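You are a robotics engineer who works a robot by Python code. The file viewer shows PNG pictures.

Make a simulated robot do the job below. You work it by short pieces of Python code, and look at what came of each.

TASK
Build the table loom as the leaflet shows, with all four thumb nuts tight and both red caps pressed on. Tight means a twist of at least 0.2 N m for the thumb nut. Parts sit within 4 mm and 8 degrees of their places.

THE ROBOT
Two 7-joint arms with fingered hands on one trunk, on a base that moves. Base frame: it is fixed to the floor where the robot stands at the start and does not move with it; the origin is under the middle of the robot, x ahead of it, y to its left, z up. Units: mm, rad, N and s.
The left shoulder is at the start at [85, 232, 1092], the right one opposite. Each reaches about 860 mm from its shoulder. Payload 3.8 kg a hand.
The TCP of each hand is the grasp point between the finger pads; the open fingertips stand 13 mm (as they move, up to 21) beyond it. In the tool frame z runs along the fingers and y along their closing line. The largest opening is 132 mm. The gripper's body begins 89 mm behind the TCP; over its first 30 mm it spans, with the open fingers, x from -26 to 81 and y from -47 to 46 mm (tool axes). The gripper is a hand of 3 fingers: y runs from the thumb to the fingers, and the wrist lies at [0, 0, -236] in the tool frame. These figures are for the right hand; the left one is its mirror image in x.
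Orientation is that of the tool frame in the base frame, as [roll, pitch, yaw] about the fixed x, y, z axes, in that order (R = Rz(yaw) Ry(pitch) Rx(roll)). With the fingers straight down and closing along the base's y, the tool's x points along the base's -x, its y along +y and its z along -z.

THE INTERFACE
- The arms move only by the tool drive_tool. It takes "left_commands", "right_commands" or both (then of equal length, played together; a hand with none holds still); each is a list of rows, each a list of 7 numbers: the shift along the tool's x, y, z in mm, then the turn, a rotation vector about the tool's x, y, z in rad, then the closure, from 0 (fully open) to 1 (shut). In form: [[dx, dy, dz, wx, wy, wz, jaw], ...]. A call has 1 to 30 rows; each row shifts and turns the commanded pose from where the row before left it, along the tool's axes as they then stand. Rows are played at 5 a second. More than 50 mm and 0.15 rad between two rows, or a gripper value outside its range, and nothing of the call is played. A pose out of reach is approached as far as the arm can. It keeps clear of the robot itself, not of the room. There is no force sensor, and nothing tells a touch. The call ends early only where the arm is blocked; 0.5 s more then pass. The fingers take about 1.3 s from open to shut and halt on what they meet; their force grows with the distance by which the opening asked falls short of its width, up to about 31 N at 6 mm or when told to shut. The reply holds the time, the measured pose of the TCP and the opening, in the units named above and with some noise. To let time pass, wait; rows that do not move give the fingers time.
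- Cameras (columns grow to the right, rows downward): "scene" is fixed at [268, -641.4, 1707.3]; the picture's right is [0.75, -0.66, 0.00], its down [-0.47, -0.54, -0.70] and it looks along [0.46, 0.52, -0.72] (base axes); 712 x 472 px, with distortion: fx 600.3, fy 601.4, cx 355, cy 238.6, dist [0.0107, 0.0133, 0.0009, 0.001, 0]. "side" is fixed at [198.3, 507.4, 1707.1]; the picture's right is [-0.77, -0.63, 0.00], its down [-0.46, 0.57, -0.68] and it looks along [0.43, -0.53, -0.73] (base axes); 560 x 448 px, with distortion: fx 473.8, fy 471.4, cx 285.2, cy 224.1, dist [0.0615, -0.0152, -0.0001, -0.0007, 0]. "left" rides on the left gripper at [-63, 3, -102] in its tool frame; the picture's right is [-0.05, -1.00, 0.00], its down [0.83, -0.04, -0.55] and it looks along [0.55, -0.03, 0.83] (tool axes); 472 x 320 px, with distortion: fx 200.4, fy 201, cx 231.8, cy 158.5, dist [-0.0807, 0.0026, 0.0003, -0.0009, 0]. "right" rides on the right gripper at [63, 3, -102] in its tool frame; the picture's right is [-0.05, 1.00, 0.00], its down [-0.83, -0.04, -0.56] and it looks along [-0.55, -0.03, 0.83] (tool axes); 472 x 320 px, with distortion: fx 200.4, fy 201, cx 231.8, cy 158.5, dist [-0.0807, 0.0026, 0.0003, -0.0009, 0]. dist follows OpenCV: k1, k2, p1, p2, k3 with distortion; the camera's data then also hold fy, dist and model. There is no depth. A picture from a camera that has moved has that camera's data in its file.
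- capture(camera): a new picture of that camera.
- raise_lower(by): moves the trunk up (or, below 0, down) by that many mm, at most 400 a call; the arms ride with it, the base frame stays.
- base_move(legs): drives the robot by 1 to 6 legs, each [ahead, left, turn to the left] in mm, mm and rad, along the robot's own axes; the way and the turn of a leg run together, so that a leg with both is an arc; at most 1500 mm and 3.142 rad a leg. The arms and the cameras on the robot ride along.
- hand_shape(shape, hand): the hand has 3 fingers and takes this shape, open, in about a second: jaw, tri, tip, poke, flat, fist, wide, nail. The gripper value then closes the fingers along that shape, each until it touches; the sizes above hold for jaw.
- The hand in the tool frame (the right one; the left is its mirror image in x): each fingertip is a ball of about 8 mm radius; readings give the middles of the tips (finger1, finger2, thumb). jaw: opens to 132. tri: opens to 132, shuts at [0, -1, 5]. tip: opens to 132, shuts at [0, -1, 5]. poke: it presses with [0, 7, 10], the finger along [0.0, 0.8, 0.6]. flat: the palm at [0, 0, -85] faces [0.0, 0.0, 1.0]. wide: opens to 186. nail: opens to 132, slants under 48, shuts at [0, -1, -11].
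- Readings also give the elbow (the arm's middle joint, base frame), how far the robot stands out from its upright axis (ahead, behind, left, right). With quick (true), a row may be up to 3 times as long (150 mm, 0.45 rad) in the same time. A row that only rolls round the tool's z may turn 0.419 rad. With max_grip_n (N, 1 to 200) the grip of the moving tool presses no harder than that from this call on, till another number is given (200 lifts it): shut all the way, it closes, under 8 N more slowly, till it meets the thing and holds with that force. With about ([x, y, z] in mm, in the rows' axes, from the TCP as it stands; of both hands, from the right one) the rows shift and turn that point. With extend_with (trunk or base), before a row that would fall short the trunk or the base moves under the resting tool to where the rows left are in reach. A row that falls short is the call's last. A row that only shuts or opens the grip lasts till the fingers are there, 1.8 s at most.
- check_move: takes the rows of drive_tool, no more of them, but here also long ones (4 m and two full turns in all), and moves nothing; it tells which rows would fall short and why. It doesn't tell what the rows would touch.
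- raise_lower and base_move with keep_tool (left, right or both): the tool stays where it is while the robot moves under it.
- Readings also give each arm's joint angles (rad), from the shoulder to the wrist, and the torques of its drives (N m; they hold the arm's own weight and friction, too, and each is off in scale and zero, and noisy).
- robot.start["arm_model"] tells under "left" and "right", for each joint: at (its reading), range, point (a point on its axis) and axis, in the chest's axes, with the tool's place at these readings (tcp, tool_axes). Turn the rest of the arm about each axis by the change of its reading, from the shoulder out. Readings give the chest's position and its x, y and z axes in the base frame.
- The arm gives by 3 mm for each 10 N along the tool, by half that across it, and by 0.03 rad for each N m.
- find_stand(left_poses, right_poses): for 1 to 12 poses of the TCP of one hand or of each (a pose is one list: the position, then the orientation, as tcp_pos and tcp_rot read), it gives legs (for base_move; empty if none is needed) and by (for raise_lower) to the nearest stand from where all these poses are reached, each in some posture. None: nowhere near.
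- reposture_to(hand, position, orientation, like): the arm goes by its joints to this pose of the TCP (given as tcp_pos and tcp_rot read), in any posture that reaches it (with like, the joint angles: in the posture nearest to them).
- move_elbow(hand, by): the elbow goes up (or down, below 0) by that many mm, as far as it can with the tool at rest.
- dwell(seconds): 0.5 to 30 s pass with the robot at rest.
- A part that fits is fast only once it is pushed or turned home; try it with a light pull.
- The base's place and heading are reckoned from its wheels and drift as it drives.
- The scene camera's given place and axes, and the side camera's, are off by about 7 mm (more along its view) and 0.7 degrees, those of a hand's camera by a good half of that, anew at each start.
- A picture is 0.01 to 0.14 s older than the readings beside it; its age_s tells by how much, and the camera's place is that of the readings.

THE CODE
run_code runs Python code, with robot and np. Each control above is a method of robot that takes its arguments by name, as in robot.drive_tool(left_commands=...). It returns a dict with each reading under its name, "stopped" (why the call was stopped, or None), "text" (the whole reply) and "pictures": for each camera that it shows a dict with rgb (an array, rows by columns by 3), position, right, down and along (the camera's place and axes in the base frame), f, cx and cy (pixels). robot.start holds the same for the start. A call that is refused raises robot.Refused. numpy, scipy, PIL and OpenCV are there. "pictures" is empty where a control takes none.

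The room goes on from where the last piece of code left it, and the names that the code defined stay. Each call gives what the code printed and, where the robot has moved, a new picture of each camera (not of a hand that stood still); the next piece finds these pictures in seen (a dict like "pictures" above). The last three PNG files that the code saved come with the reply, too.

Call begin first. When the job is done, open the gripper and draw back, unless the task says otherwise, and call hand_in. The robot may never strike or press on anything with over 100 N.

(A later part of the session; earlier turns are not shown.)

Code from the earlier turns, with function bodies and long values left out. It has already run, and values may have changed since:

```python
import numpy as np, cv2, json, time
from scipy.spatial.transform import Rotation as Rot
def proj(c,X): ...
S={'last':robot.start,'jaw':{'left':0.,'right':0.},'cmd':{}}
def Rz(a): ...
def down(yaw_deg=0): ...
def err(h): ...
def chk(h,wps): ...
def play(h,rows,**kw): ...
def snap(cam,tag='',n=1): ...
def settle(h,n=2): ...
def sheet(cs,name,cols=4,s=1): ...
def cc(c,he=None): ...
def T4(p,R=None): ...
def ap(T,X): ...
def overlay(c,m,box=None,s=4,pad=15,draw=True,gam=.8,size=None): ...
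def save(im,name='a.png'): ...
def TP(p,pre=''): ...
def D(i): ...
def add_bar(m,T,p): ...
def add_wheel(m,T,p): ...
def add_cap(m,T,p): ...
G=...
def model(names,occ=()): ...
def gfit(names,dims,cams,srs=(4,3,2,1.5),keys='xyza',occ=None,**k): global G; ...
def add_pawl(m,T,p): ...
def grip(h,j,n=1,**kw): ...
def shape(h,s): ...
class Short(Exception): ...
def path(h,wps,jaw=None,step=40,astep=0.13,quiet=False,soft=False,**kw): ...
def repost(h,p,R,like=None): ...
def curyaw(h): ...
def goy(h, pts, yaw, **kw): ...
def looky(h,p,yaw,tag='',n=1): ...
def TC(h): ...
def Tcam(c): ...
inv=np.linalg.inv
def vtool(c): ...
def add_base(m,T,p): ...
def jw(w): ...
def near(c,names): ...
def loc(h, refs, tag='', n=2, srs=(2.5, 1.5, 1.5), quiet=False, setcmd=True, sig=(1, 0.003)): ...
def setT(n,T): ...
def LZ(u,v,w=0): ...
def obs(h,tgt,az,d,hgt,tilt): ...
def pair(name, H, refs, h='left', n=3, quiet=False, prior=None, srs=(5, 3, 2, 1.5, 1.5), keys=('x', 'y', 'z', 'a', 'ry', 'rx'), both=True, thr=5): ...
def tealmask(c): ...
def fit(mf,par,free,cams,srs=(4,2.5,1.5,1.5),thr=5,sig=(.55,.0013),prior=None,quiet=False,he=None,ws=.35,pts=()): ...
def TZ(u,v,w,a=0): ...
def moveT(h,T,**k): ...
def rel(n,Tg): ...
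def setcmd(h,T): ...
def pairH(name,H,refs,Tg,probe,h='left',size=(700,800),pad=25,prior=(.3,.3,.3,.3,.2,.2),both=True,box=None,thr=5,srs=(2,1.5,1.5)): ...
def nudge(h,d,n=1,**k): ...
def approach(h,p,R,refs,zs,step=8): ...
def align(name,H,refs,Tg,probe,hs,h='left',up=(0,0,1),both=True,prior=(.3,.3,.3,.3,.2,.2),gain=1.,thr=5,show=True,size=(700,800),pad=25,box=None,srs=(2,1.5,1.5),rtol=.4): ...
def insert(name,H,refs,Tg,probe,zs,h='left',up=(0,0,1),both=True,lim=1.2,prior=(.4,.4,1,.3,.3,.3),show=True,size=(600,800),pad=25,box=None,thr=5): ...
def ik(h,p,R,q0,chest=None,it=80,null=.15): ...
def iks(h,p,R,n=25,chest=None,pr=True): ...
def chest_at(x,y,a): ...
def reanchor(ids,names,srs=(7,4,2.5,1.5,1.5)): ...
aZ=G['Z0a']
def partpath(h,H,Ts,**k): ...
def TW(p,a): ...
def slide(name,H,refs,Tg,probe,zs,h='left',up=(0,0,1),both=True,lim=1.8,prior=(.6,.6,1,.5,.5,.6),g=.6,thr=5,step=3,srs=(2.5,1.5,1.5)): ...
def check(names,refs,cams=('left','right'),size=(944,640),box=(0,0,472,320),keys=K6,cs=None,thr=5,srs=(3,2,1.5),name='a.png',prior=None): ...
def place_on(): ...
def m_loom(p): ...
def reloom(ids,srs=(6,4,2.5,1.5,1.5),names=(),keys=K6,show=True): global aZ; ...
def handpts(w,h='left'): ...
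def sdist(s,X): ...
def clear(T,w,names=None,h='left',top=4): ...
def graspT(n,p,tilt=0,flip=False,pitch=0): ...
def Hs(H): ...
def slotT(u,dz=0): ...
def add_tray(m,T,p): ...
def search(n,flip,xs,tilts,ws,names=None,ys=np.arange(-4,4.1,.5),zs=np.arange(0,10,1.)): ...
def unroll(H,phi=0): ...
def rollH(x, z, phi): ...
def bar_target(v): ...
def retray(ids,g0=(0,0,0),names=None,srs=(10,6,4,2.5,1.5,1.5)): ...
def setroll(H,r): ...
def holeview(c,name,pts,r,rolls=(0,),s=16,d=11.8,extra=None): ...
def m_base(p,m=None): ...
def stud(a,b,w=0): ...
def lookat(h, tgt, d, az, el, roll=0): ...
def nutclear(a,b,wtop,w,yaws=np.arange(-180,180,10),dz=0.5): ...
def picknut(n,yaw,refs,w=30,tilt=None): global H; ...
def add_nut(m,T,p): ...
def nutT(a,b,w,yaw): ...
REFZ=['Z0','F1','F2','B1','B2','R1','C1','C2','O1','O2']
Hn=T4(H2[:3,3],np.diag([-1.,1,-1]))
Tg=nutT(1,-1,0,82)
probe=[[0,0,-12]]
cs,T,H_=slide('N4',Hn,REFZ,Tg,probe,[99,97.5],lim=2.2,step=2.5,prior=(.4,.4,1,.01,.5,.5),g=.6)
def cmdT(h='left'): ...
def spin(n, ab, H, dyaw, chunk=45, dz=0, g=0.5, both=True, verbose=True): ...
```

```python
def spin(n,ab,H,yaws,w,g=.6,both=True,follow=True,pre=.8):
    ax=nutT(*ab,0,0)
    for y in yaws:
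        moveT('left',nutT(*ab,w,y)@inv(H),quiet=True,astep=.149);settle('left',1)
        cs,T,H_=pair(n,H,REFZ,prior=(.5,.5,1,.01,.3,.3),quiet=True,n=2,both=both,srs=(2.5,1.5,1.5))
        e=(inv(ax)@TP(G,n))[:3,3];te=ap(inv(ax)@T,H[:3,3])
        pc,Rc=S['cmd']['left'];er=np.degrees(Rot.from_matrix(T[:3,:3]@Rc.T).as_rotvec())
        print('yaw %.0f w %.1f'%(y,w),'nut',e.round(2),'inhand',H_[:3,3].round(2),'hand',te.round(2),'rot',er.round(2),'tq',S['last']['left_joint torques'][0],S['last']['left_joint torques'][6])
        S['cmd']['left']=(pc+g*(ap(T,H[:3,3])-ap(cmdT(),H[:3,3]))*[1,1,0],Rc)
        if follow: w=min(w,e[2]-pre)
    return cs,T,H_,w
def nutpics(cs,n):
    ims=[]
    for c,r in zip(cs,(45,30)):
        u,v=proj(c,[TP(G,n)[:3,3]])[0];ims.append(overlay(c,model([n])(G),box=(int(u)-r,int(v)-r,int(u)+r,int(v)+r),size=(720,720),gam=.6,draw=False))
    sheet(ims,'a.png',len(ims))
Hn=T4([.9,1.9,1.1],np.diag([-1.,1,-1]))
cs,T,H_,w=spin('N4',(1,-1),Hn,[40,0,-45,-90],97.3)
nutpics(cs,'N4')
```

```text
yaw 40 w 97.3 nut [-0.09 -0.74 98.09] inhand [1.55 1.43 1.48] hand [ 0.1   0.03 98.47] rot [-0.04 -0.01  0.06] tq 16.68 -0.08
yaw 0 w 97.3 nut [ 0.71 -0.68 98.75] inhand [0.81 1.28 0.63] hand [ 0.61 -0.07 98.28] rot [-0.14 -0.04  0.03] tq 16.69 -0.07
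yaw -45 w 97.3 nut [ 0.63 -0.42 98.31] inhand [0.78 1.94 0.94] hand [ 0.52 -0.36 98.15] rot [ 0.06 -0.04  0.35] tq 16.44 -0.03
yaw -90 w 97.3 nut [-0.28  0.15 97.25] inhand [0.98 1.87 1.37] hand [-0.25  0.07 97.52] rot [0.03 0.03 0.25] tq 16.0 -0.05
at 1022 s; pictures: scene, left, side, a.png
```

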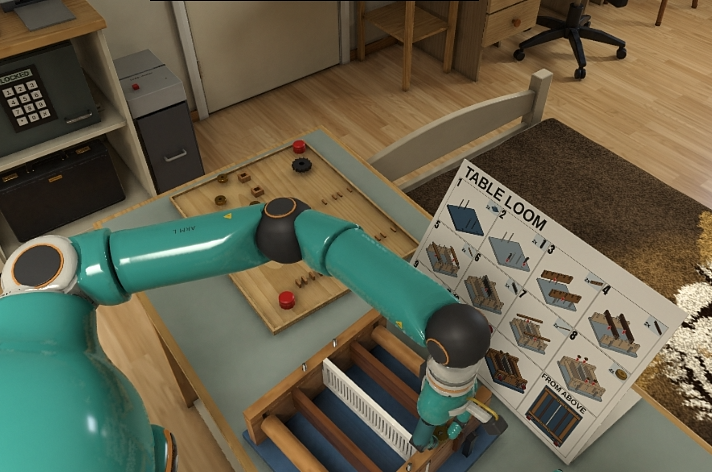

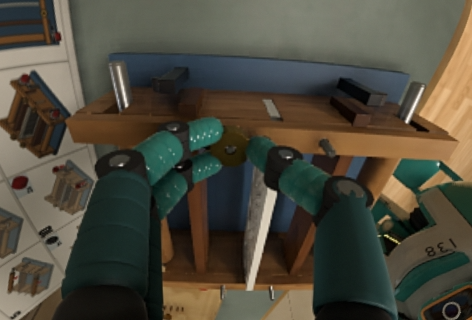

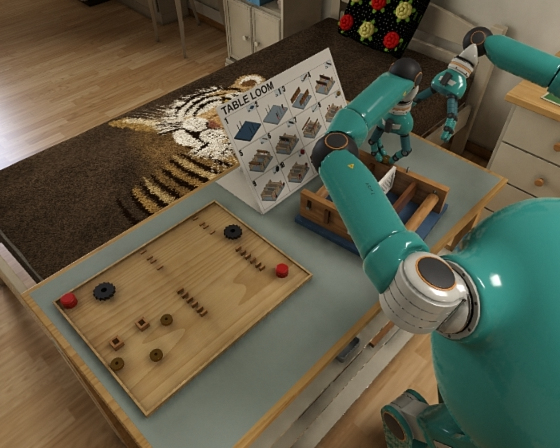

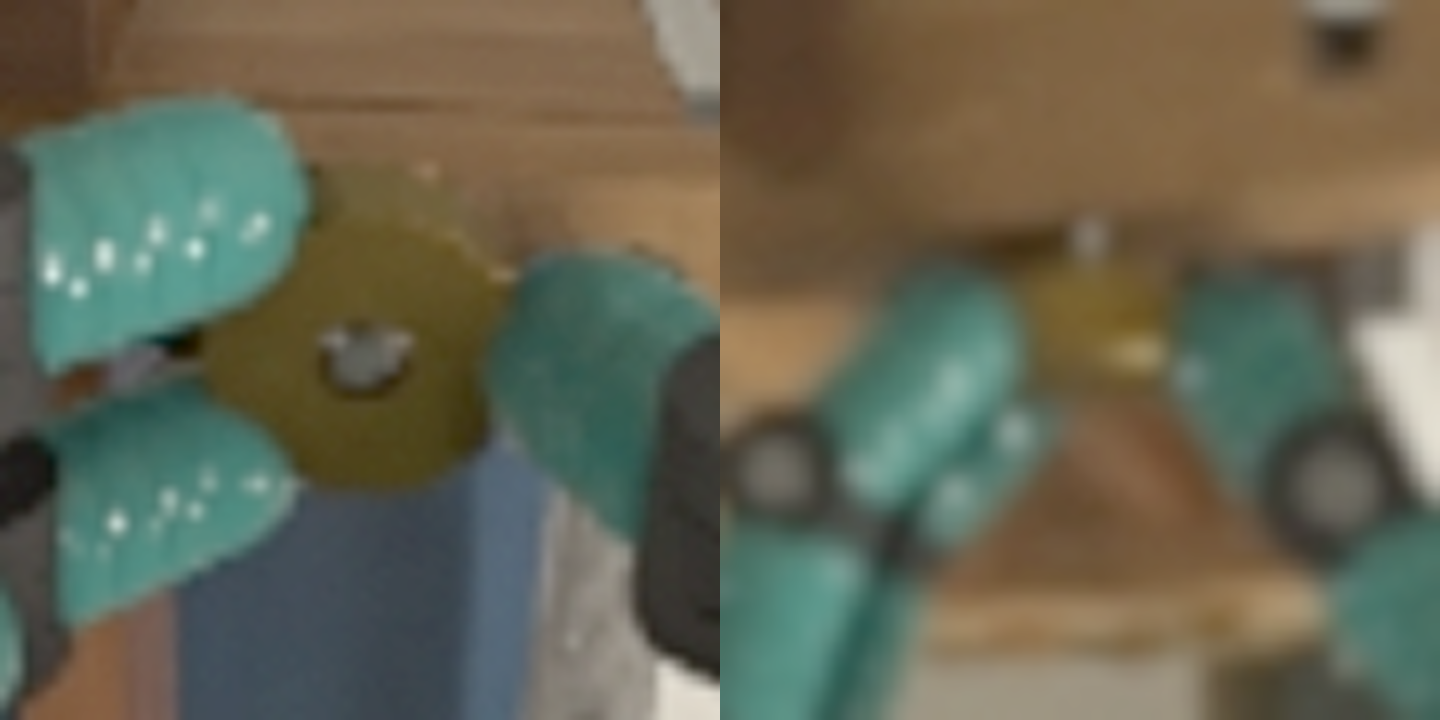

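```python
cs,T,H_,w=spin('N4',(1,-1),Hn,[-130,-172],96.5)
def rollto(y,h='left'):
    # pure rolls about the tool's own axis
    d=np.radians(curyaw(h)-aZ-y);k=int(np.ceil(abs(d)/.4))
    if k: play(h,[[0,0,0,0,0,float(d/k),S['jaw'][h]]]*k)
def regrab(n,ab,y,wtop,H,F=14,wo=25):
    grip('left',jw(wo),1);nudge('left',[0,0,9],2);rollto(y)
    for dz in(6,2.5,0):
        moveT('left',nutT(*ab,wtop+dz,y)@inv(H),quiet=True,step=4);settle('left',1)
        if dz: 
            c,T=loc('left',REFZ,quiet=True,setcmd=False);pc,Rc=S['cmd']['left'];g=1 if dz>5 else .6
            S['cmd']['left']=(pc+g*(T[:3,3]-pc),Rc)
    setT(n,nutT(*ab,wtop,y))
    c,T=loc('left',REFZ,quiet=True,setcmd=False)
    cs,T,H_=pair(n,inv(T)@TP(G,n),REFZ,prior=(.3,.3,1.5,.01,.1,.1),quiet=True,n=3,srs=(2.5,1.5,1.5))
    e=(inv(nutT(*ab,0,0))@TP(G,n))[:3,3];print('open: nut',e.round(2),'inhand',H_[:3,3].round(2))
    grip('left',1,1,max_grip_n=F)
    return cs,e[2]
Hn=T4([.5,1.6,1.5],np.diag([-1.,1,-1]))
cs,wt=regrab('N4',(1,-1),80,97.0,Hn)
nutpics(cs,'N4')
```

```text
yaw -130 w 96.5 nut [ 0.55  0.21 97.16] inhand [0.88 2.04 1.25] hand [ 0.45  0.32 97.31] rot [-0.03 -0.17  0.23] tq 16.47 -0.07
yaw -172 w 96.4 nut [ 0.93  0.3  97.32] inhand [0.98 1.61 1.15] hand [ 0.89 -0.   97.37] rot [ 0.07 -0.02  0.43] tq 16.44 -0.12
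open: nut [ 0.2  -0.34 97.85] inhand [1.26 1.08 0.32]
at 1034 s; pictures: scene, left, side, a.png
```

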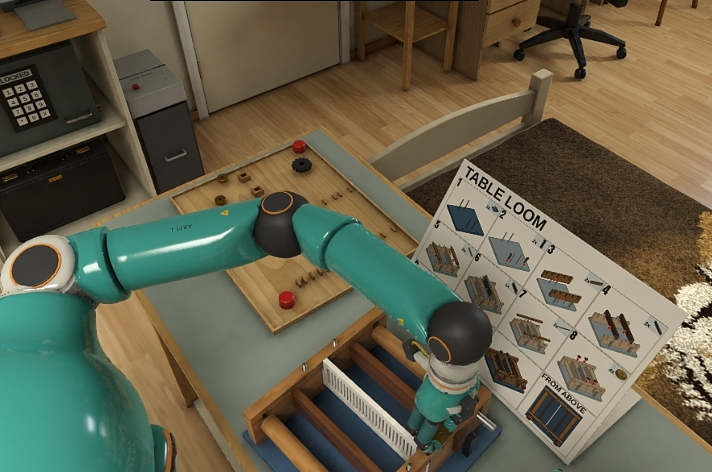

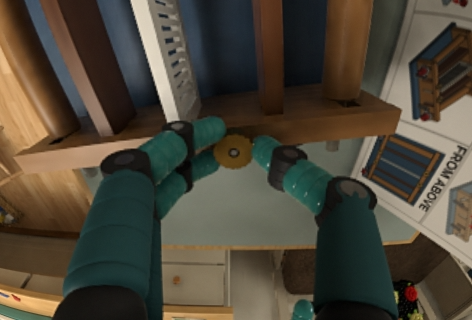

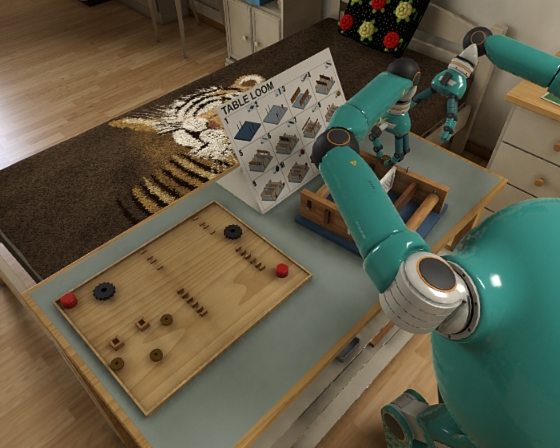

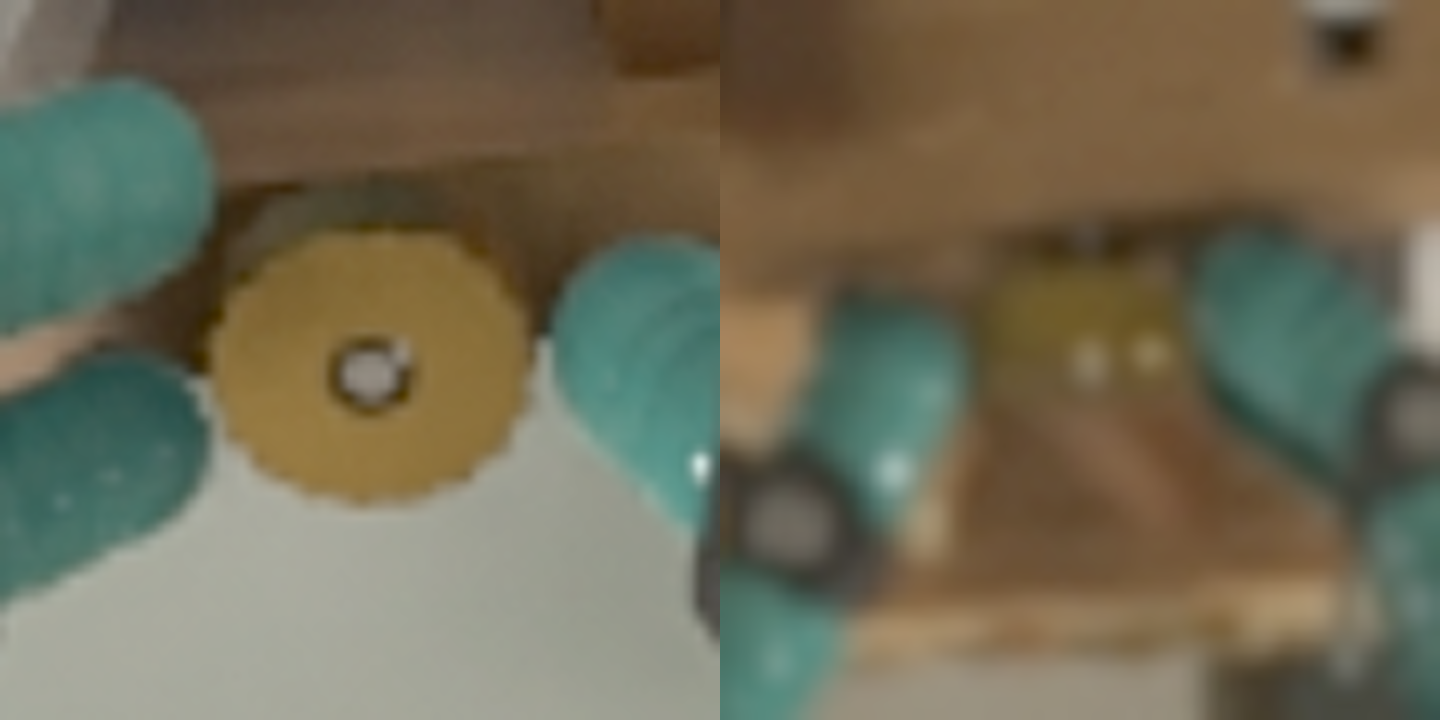

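```python
def minclear(ab,H,w,y0,y1,wd=15.6):
    return min((clear(nutT(*ab,w,y)@inv(H),wd,names=['R1','C1','C2'],top=1)[0][0],int(y)) for y in np.linspace(y0,y1,int(abs(y1-y0)/6)+2))
Hn=T4([.8,1.5,.8],np.diag([-1.,1,-1]))
print(minclear((1,-1),Hn,97.3,80,-172),minclear((1,-1),Hn,95,10,-172),minclear((1,-1),Hn,95,10,-90))
cs,T,H_,w=spin('N4',(1,-1),Hn,[30,-20,-70,-120,-172],97.3,follow=False)
Hn=T4([.8,1.5,1.8],np.diag([-1.,1,-1]))
cs,wt=regrab('N4',(1,-1),80,96.8,Hn)
nutpics(cs,'N4')
```

```text
(0.7, 44) (0.5, -113) (0.8, -90)
yaw 30 w 97.3 nut [ 0.47 -0.33 97.37] inhand [1.46 0.78 0.37] hand [ 0.67  0.62 96.94] rot [ 0.03 -0.04  0.23] tq 17.89 -0.02
yaw -20 w 97.3 nut [ 1.02 -0.5  98.15] inhand [ 0.91  0.99 -0.34] hand [ 1.3  -0.05 97.02] rot [ 0.39 -0.24  0.1 ] tq 18.1 -0.08
yaw -70 w 97.3 nut [ 0.22 -0.98 96.94] inhand [1.03 1.34 0.34] hand [ 0.45 -1.14 96.49] rot [-0.01 -0.39 -0.04] tq 17.62 -0.04
yaw -120 w 97.3 nut [ 0.19 -0.61 96.6 ] inhand [1.01 1.65 0.4 ] hand [-0.04 -0.71 96.2 ] rot [ 0.07 -0.17  0.27] tq 17.22 -0.02
yaw -172 w 97.3 nut [ 0.21 -0.58 96.91] inhand [ 1.22  1.58 -0.07] hand [-0.22 -0.57 96.04] rot [ 0.06  0.06 -0.  ] tq 17.77 -0.06
open: nut [ 0.23 -0.32 97.68] inhand [0.88 1.08 0.33]
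at 1052 s; pictures: scene, side, a.png
```

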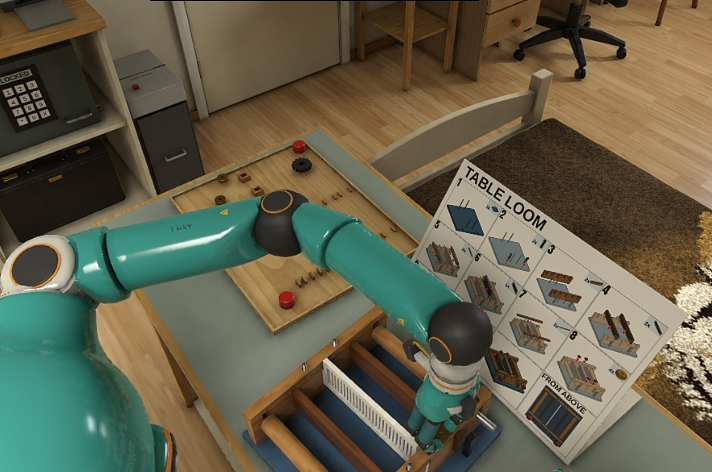

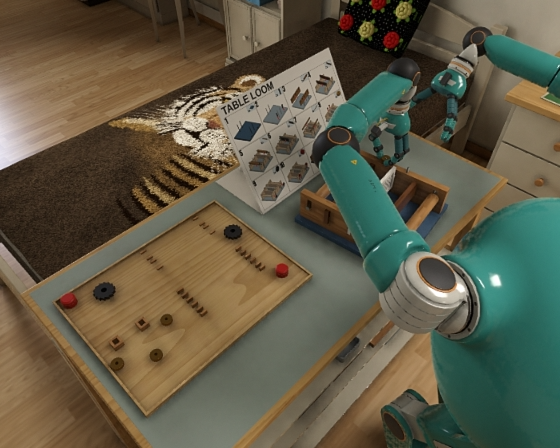

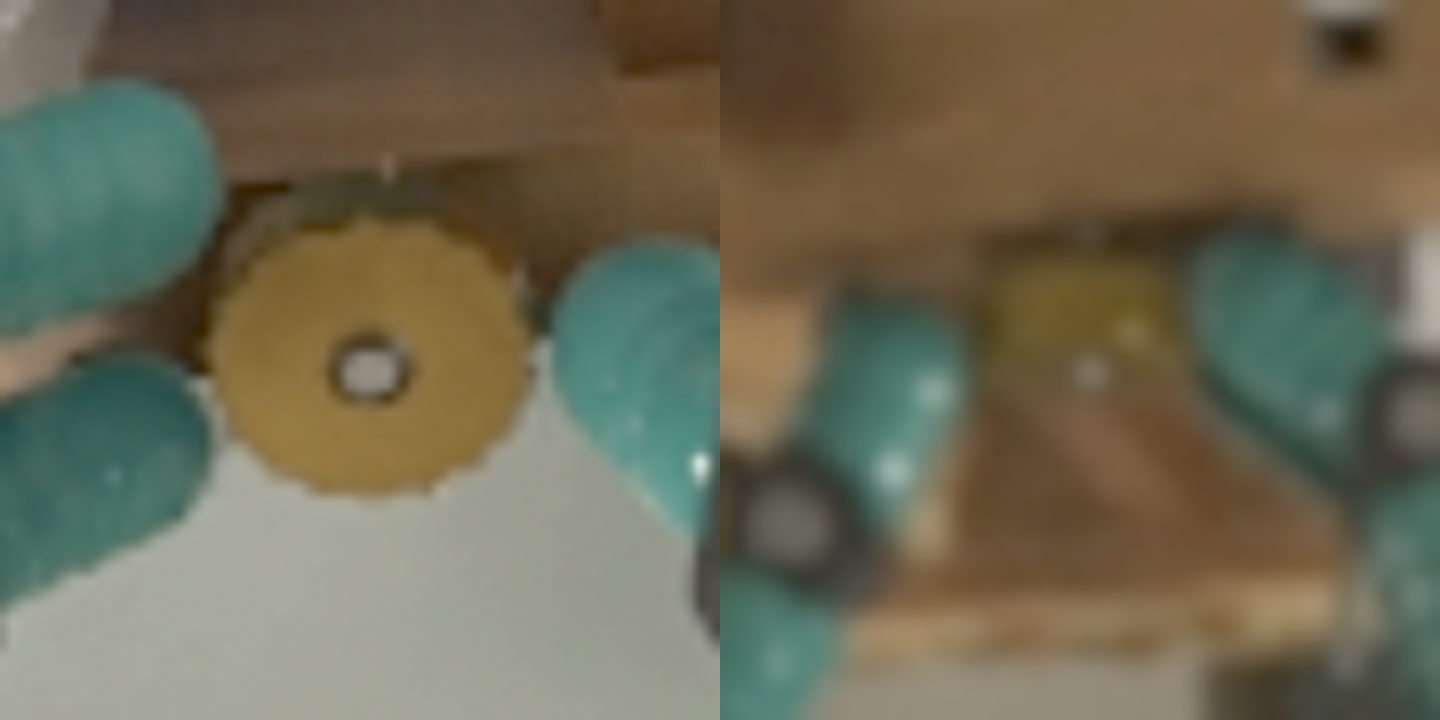

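```python
grip('left',1,1,max_grip_n=18)
cs,T,H_,w=spin('N4',(1,-1),Hn,[20,-45,-110,-172],96.8,follow=False)
cs,wt=regrab('N4',(1,-1),8,96.1,Hn,F=18)
cs,T,H_,w=spin('N4',(1,-1),Hn,[-50,-110,-172],96.0,follow=False)
cs,wt=regrab('N4',(1,-1),8,95.6,Hn,F=18)
nutpics(cs,'N4')
```

```text
yaw 20 w 96.8 nut [ 0.57 -0.81 97.13] inhand [1.15 1.04 0.43] hand [ 0.74 -0.26 95.77] rot [ 0.11 -0.24  0.16] tq 18.56 -0.05
yaw -45 w 96.8 nut [ 0.6  -0.67 96.65] inhand [0.74 1.39 1.23] hand [ 0.64 -0.55 96.08] rot [ 0.03 -0.28  0.34] tq 19.29 -0.02
yaw -110 w 96.8 nut [ 0.24 -0.56 95.91] inhand [0.53 1.69 1.31] hand [ 0.15 -0.23 95.41] rot [ 0.11 -0.21  0.13] tq 18.93 -0.03
yaw -172 w 96.8 nut [ 1.01 -0.26 95.8 ] inhand [1.14 1.53 1.59] hand [ 0.68 -0.28 95.59] rot [ 0.1  -0.17  0.09] tq 19.68 -0.08
open: nut [ 0.39 -0.74 96.66] inhand [0.74 0.84 1.37]
yaw -50 w 96.0 nut [ 0.72 -0.58 96.2 ] inhand [0.63 1.6  1.27] hand [ 0.53 -0.51 95.68] rot [0.08 0.05 0.01] tq 19.19 -0.05
yaw -110 w 96.0 nut [ 0.39 -0.15 94.63] inhand [0.72 1.44 2.27] hand [ 0.47 -0.09 95.1 ] rot [ 0.02 -0.01  0.3 ] tq 18.61 -0.05
yaw -172 w 96.0 nut [ 0.84 -0.26 94.94] inhand [0.93 1.5  1.79] hand [ 0.71 -0.28 94.94] rot [-0.03  0.1   0.15] tq 18.56 -0.07
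open: nut [ 0.13 -0.67 95.76] inhand [0.92 0.5  1.67]
at 1085 s; pictures: scene, left, side, a.png
```

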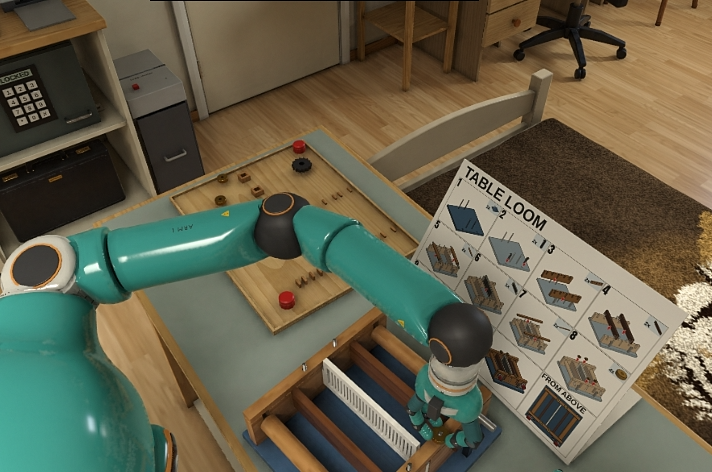

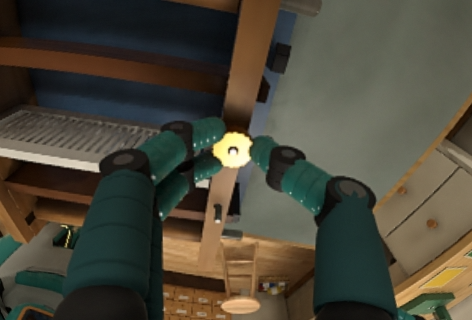

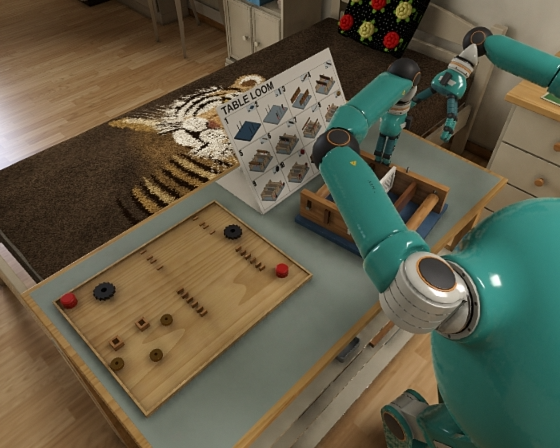

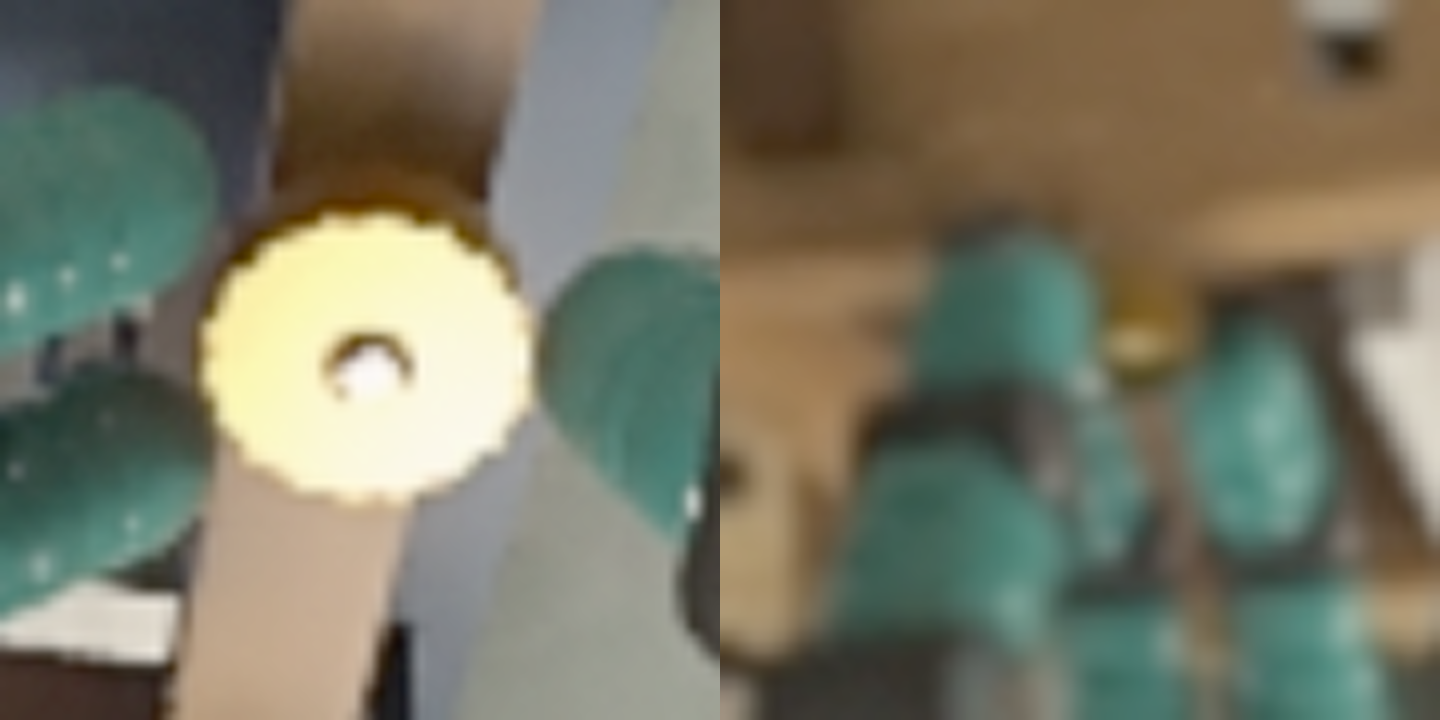

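```python
def tq7(n=1):
    v=[S['last']['left_joint torques'][6]]
    for i in range(n-1): settle('left',1);v.append(S['last']['left_joint torques'][6])
    return float(np.mean(v))
def tighten(n,ab,H,y0,y1,w,d=20,lim=.17,vis=3):
    ax=nutT(*ab,0,0);k=int(np.ceil(abs(y1-y0)/d));log=[]
    for i,y in enumerate(np.linspace(y0,y1,k+1)[1:]):
        moveT('left',nutT(*ab,w,y)@inv(H),quiet=True,astep=.149);t=tq7();log.append((int(round(y)),t))
        if abs(t+.05)>lim or i%vis==vis-1:
            cs,T,H_=pair(n,H,REFZ,prior=(.5,.5,1,.01,.3,.3),quiet=True,n=2,srs=(2.5,1.5,1.5))
            pc,Rc=S['cmd']['left'];er=np.degrees(Rot.from_matrix(T[:3,:3]@Rc.T).as_rotvec())
            print(log,'nut',(inv(ax)@TP(G,n))[:3,3].round(1),'hand',ap(inv(ax)@T,H[:3,3]).round(1),'rot',er.round(2));log=[]
            S['cmd']['left']=(pc+.6*(ap(T,H[:3,3])-ap(cmdT(),H[:3,3]))*[1,1,0],Rc)
        if abs(t+.05)>lim: return True,y
    if log: print(log)
    return False,y
done,y=tighten('N4',(1,-1),Hn,8,-172,95.4)
if not done:
    cs,wt=regrab('N4',(1,-1),8,95.1,Hn,F=22)
    done,y=tighten('N4',(1,-1),Hn,8,-172,95.0)
print(done,y)
```

```text
[(-12, -0.02), (-32, -0.08), (-52, -0.07)] nut [ 0.5 -0.7 95.6] hand [ 0.5 -0.6 95. ] rot [ 0.13 -0.03  0.16]
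[(-72, -0.11), (-92, -0.08), (-112, -0.08)] nut [ 0.7 -0.7 95.1] hand [ 0.6 -0.2 94.7] rot [ 0.04 -0.14  0.12]
[(-132, -0.09), (-152, -0.05), (-172, -0.07)] nut [ 1.  -0.3 94.4] hand [ 1.  -0.4 94.5] rot [ 0.06 -0.08  0.22]
open: nut [ 0.21 -0.74 95.49] inhand [0.7  1.13 1.49]
[(-12, 0.06), (-32, -0.07), (-52, 0.02)] nut [ 0.4 -0.8 95. ] hand [ 0.2 -0.8 94.4] rot [-0.04 -0.15  0.31]
[(-72, -0.1), (-92, -0.02), (-112, -0.05)] nut [ 0.4 -0.4 94.4] hand [ 0.2  0.1 93.6] rot [ 0.15 -0.05  0.14]
[(-132, -0.12), (-152, -0.02), (-172, -0.12)] nut [ 1.  -0.7 94. ] hand [ 0.7 -0.6 93.8] rot [ 0.22  0.02 -0.13]
False -172.0
at 1111 s; pictures: scene, left, side
```

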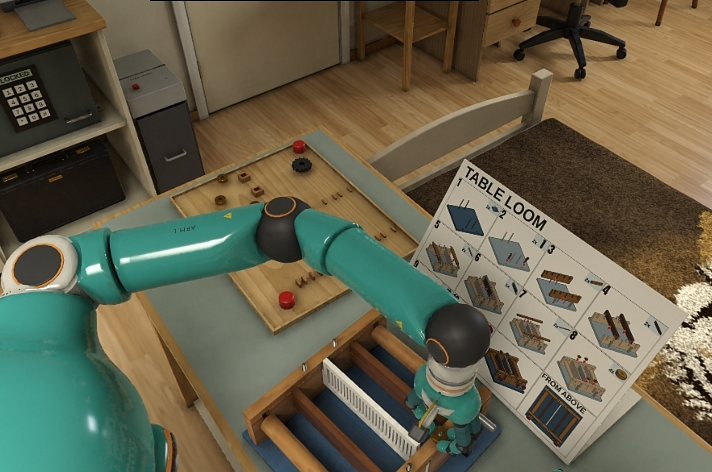

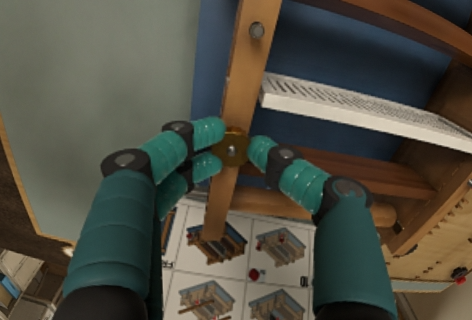

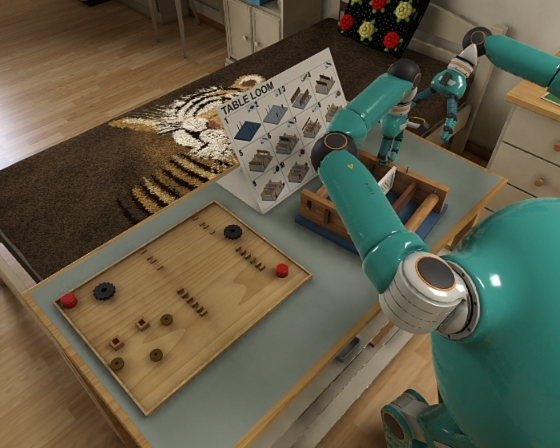

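```python
Hn=T4([.8,1.5,2.6],np.diag([-1.,1,-1]))
cs,wt=regrab('N4',(1,-1),8,94.4,Hn,F=24)
done,y=tighten('N4',(1,-1),Hn,8,-172,94.5,d=15,vis=4)
print(done,y,S['last']['left_fingertips'])
```

```text
open: nut [ 0.47 -0.75 95.25] inhand [0.74 0.61 1.65]
[(-7, -0.06), (-22, -0.08), (-37, -0.13), (-52, -0.02)] nut [ 0.4 -0.9 94.9] hand [ 0.6 -0.6 94.2] rot [0.31 0.21 0.29]
[(-67, -0.06), (-82, -0.06), (-97, -0.04), (-112, -0.04)] nut [ 0.5 -0.8 94.9] hand [ 0.3  0.  94.1] rot [-0.01  0.01  0.02]
[(-127, -0.06), (-142, -0.08), (-157, -0.12), (-172, -0.12)] nut [ 1.2 -0.4 93.8] hand [ 1.1 -0.3 94. ] rot [0.13 0.11 0.12]
False -172.0 [[-11.3, 14.1, 4.6], [11.7, 13.1, 4.6], [-0.6, -15.7, 3.9]]
at 1129 s; pictures: scene, side
```

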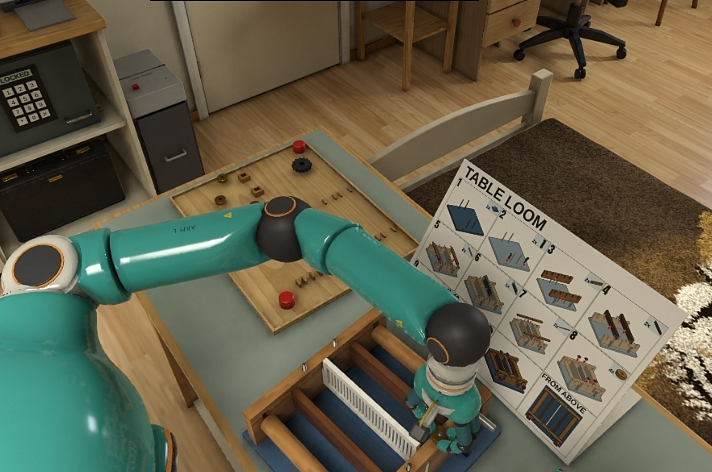

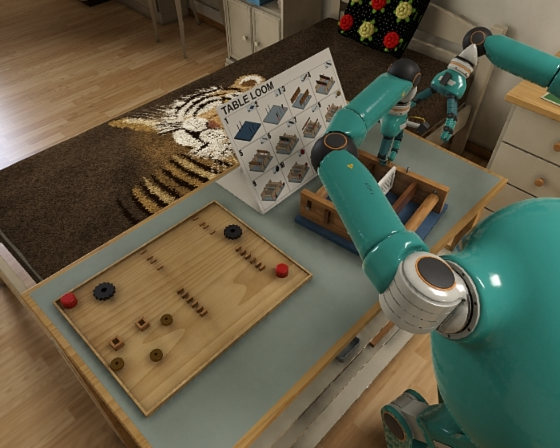

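```python
grip('left',jw(25),1);nudge('left',[0,0,30],3);rollto(-90)
p,R=lookat('left',LZ(32,-110,88),165,92,14);print(p,R[:,2],clear(T4(p,R),25))
chk('left',[(LZ(32,-150,150),down(-87)),(p,R)])
settle('right',1);c=cc(snap('right','',6));u,v=proj(c,[LZ(32,-110,90)])[0]
save(overlay(c,model(['N4'])(G),box=(int(u)-25,int(v)-20,int(u)+25,int(v)+20),size=(1000,800),gam=.6,draw=False),'a.png')
```

```text
[ 614.62 -470.96  912.98] [-0.02  0.67 -0.74] [(20.6, 'C2', 'finger'), (23.7, 'B2', 'finger'), (24.3, 'C2', 'thumb'), (28.3, 'Z0', 'finger')]
left hand would fall short: row 2 (row 2: the arm is stretched; short by 45.0 mm and 0.576 rad; no clear posture reaches the last pose from here; it does with the base 141.0 mm ahead and -141.0 to the left; with extend_with the robot looks for a place from which the rows are in reach)
left fingertips at the last pose, as now bent (base frame): [[634.0, -476.0, 901.0], [634.0, -457.0, 917.0], [593.0, -468.0, 911.0]]
at 1133 s; pictures: scene, left, side, a.png
```

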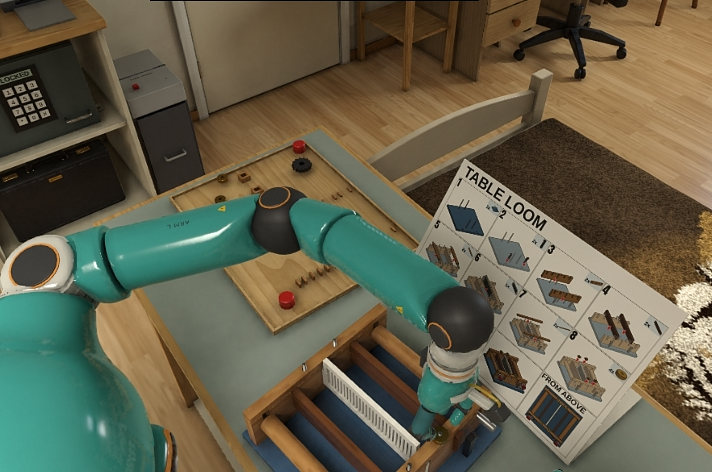

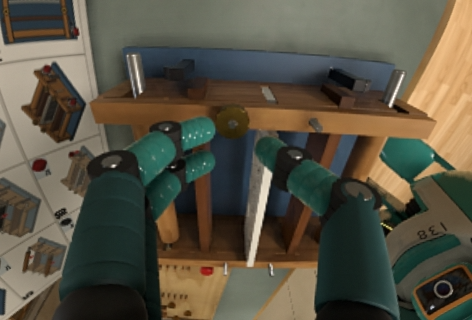

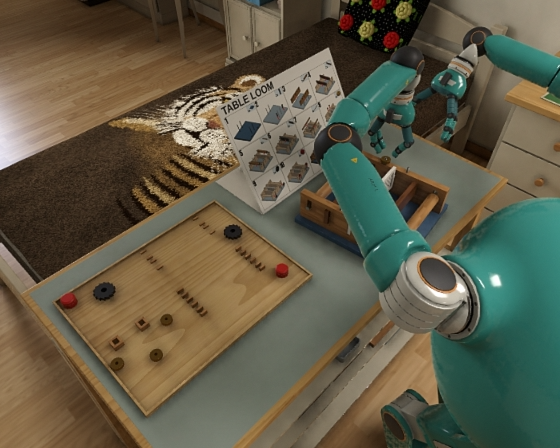

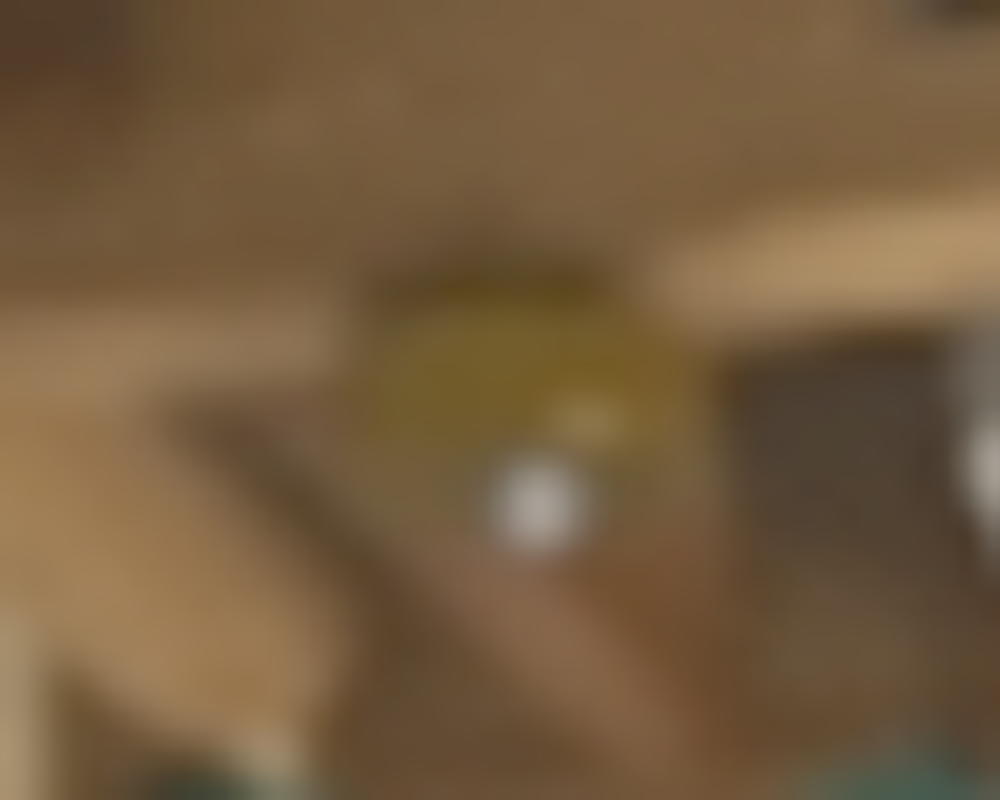

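```python
def knurl(c,n,rr=(11.3,13.2)):
    # brightness round the rim of the nut's top, by angle in the tool frame
    T=vtool(c);Tn=T4(TP(G,n)[:3,3],T[:3,:3]@np.diag([-1.,1,-1]))
    th=np.radians(np.arange(0,360,1.));r=np.linspace(9.5,15,34)
    X=ap(Tn,np.array([[a*np.cos(t),a*np.sin(t),0] for a in r for t in th]));uv=proj(c,X).reshape(len(r),len(th),2).astype(np.float32)
    return cv2.remap(c['rgb'],uv[...,0],uv[...,1],cv2.INTER_CUBIC)
nudge('left',[0,0,-21],3)
cs,wt=regrab('N4',(1,-1),12,94.4,Hn,F=24)
ims=[]
for y in(12,8,4,0,-4,-8):
    moveT('left',nutT(1,-1,94.5,y)@inv(Hn),quiet=True);settle('left',1)
    cs,T,H_=pair('N4',Hn,REFZ,prior=(.5,.5,1,.01,.3,.3),quiet=True,n=4,srs=(2.5,1.5,1.5),both=False)
    ims.append(cv2.resize(knurl(cs[0],'N4'),None,fx=4.5,fy=4,interpolation=cv2.INTER_CUBIC));print(y,tq7(),H_[:3,3])
save(np.vstack(ims),'a.png')
```

```text
open: nut [ 0.44 -0.66 95.04] inhand [0.32 0.68 2.68]
12 -0.06 [0.67 0.88 3.02]
8 -0.09 [0.63 0.83 2.94]
4 -0.1 [0.62 0.83 3.04]
0 -0.14 [0.63 0.88 3.1 ]
-4 -0.08 [0.62 0.87 3.15]
-8 -0.15 [0.47 1.03 3.17]
at 1146 s; pictures: scene, left, side, a.png
```

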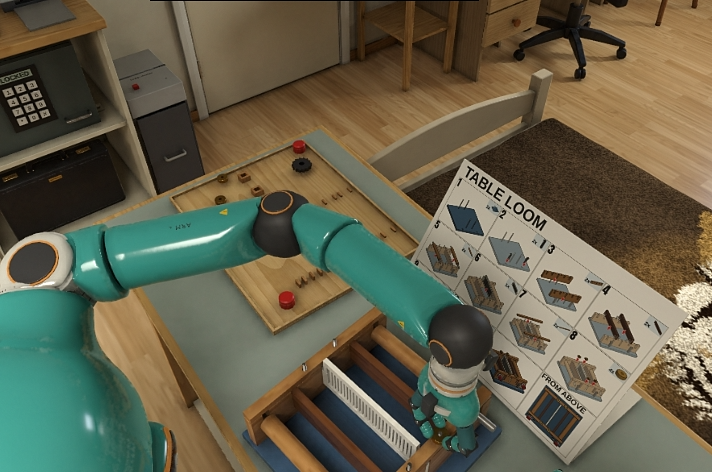

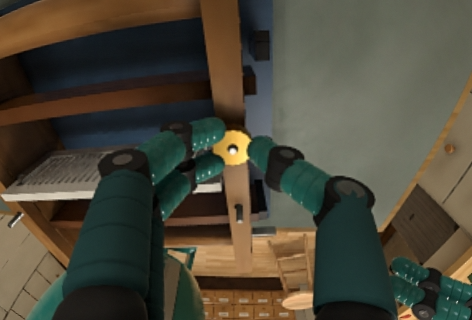

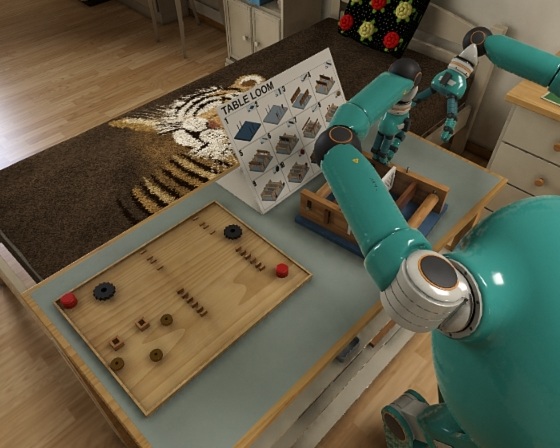

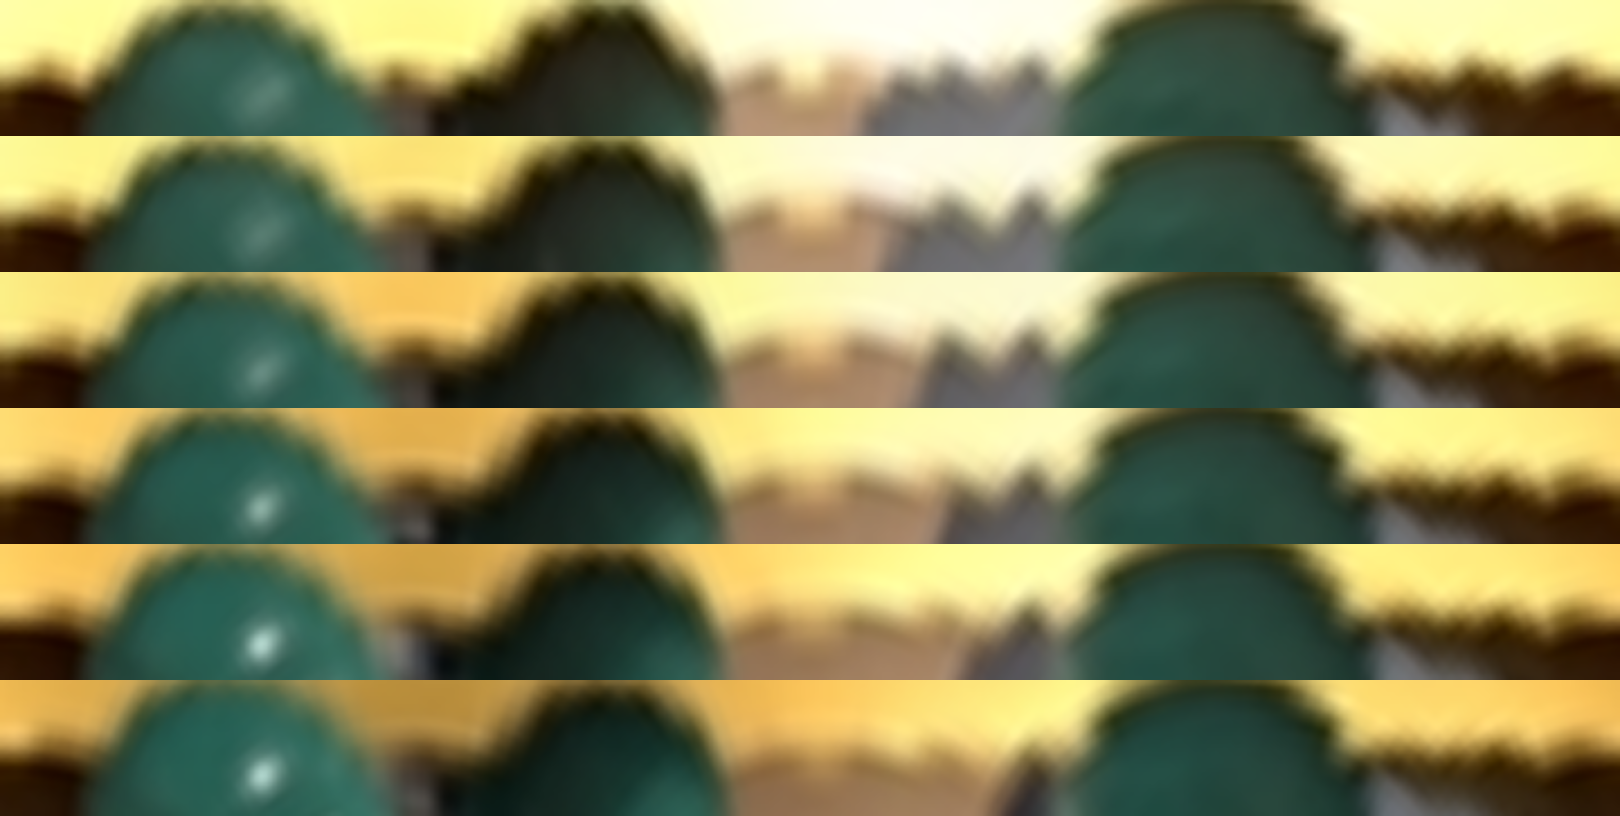

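```python
grip('left',jw(22),1);moveT('left',nutT(1,-1,93.3,-8)@inv(Hn),quiet=True);settle('left',1);grip('left',1,1,max_grip_n=24)
done,y=tighten('N4',(1,-1),Hn,-8,-172,93.4,d=12,vis=4)
print(done,y,S['last']['left_fingertips'])
```

```text
[(-20, -0.11), (-31, -0.26)] nut [-0.4 -0.  92.5] hand [-0.6  0.5 92.6] rot [ 0.13 -0.13  0.35]
True -31.428571428571427 [[-11.5, 13.9, 4.5], [12.3, 11.8, 4.5], [-0.3, -15.6, 3.3]]
at 1150 s; pictures: scene, left, side
```

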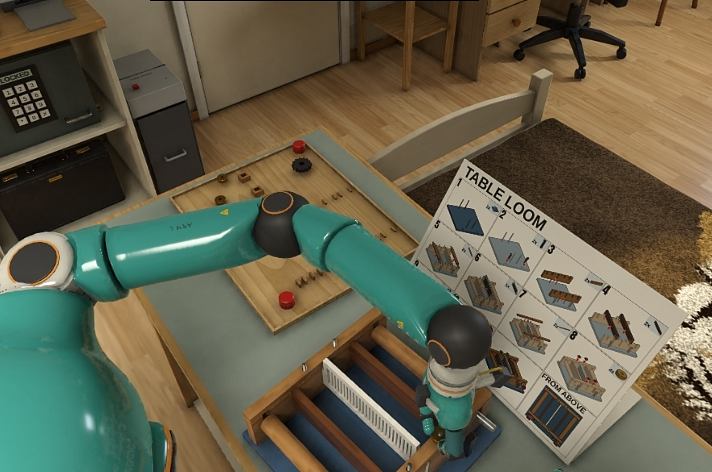

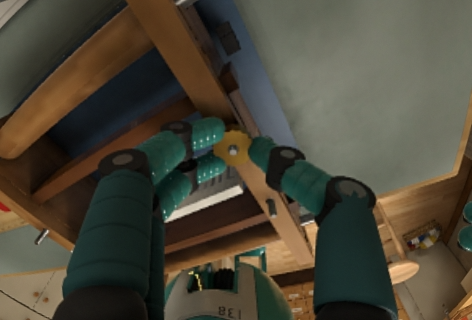

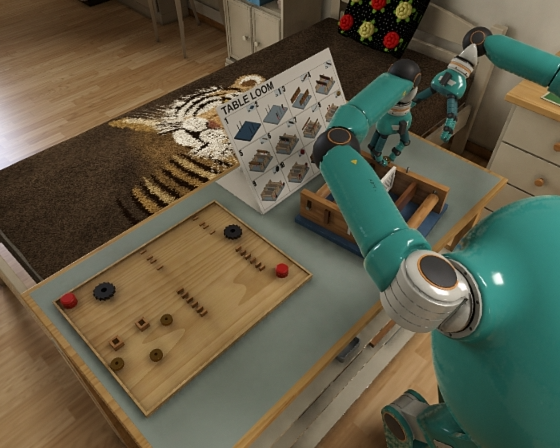

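```python
cs,wt=regrab('N4',(1,-1),12,94.0,Hn,F=24)
def creep(n,ab,H,yaws,w,lim=.4,show=True):
    ims=[];ax=nutT(*ab,0,0)
    for y in yaws:
        moveT('left',nutT(*ab,w,y)@inv(H),quiet=True);t0=tq7();settle('left',1);t1=tq7()
        cs,T,H_=pair(n,H,REFZ,prior=(.5,.5,1,.01,.3,.3),quiet=True,n=3,srs=(2.5,1.5,1.5),both=False)
        pc,Rc=S['cmd']['left'];er=np.degrees(Rot.from_matrix(T[:3,:3]@Rc.T).as_rotvec())
        print(y,'tq',t0,t1,'lag %.2f'%er[2],'enc %.2f'%err('left')[1][2],'inhand',H_[:3,3].round(1),'tcp w %.1f'%(inv(ax)@T)[2,3],'clear',clear(T,14,names=['R1','C1','C2'],top=1),np.array(S['last']['left_fingertips'])[:,:2].tolist())
        ims.append(cv2.resize(knurl(cs[0],n),None,fx=4.5,fy=3,interpolation=cv2.INTER_CUBIC))
        if (t0+t1)/2<-lim: break
    if show: save(np.vstack(ims),'a.png')
    return y,(t0+t1)/2
creep('N4',(1,-1),Hn,[12,7,2,-3,-8,-13,-18,-23],94.0)
```

```text
open: nut [ 0.51 -0.65 95.05] inhand [1.07 0.63 1.57]
12 tq -0.11 -0.13 lag -0.00 enc -0.04 inhand [1.2 1.  1.4] tcp w 95.9 clear [(1.1, 'C2', 'finger')] [[-11.5, 12.6], [11.6, 15.3], [0.1, -16.5]]
7 tq -0.23 -0.15 lag 0.25 enc 0.26 inhand [1.2 1.2 1.4] tcp w 95.9 clear [(1.3, 'C2', 'finger')] [[-11.5, 12.6], [11.6, 15.3], [0.1, -16.5]]
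2 tq -0.21 -0.18 lag 0.36 enc 0.39 inhand [1.2 1.2 1.4] tcp w 96.0 clear [(1.8, 'C2', 'finger')] [[-11.5, 12.6], [11.6, 15.3], [0.1, -16.5]]
-3 tq -0.11 -0.11 lag 0.28 enc 0.39 inhand [1.3 1.3 1.6] tcp w 96.0 clear [(1.8, 'C2', 'finger')] [[-11.5, 12.6], [11.6, 15.3], [0.1, -16.5]]
-8 tq -0.2 -0.17 lag 0.11 enc 0.23 inhand [1.2 1.3 1.7] tcp w 96.4 clear [(1.7, 'C2', 'finger')] [[-11.5, 12.6], [11.6, 15.3], [0.1, -16.5]]
-13 tq -0.24 -0.15 lag 0.03 enc -0.04 inhand [1.2 1.1 1.5] tcp w 96.2 clear [(1.4, 'C2', 'finger')] [[-11.5, 12.6], [11.6, 15.3], [0.1, -16.5]]
-18 tq -0.23 -0.22 lag 0.51 enc 0.49 inhand [1.2 1.3 1.7] tcp w 96.3 clear [(1.5, 'C2', 'finger')] [[-11.5, 12.6], [11.6, 15.3], [0.1, -16.5]]
-23 tq -0.17 -0.25 lag 0.14 enc 0.17 inhand [1.  1.2 1.9] tcp w 96.6 clear [(1.8, 'C2', 'finger')] [[-11.5, 12.6], [11.6, 15.3], [0.1, -16.5]]
at 1164 s; pictures: scene, left, side, a.png
```

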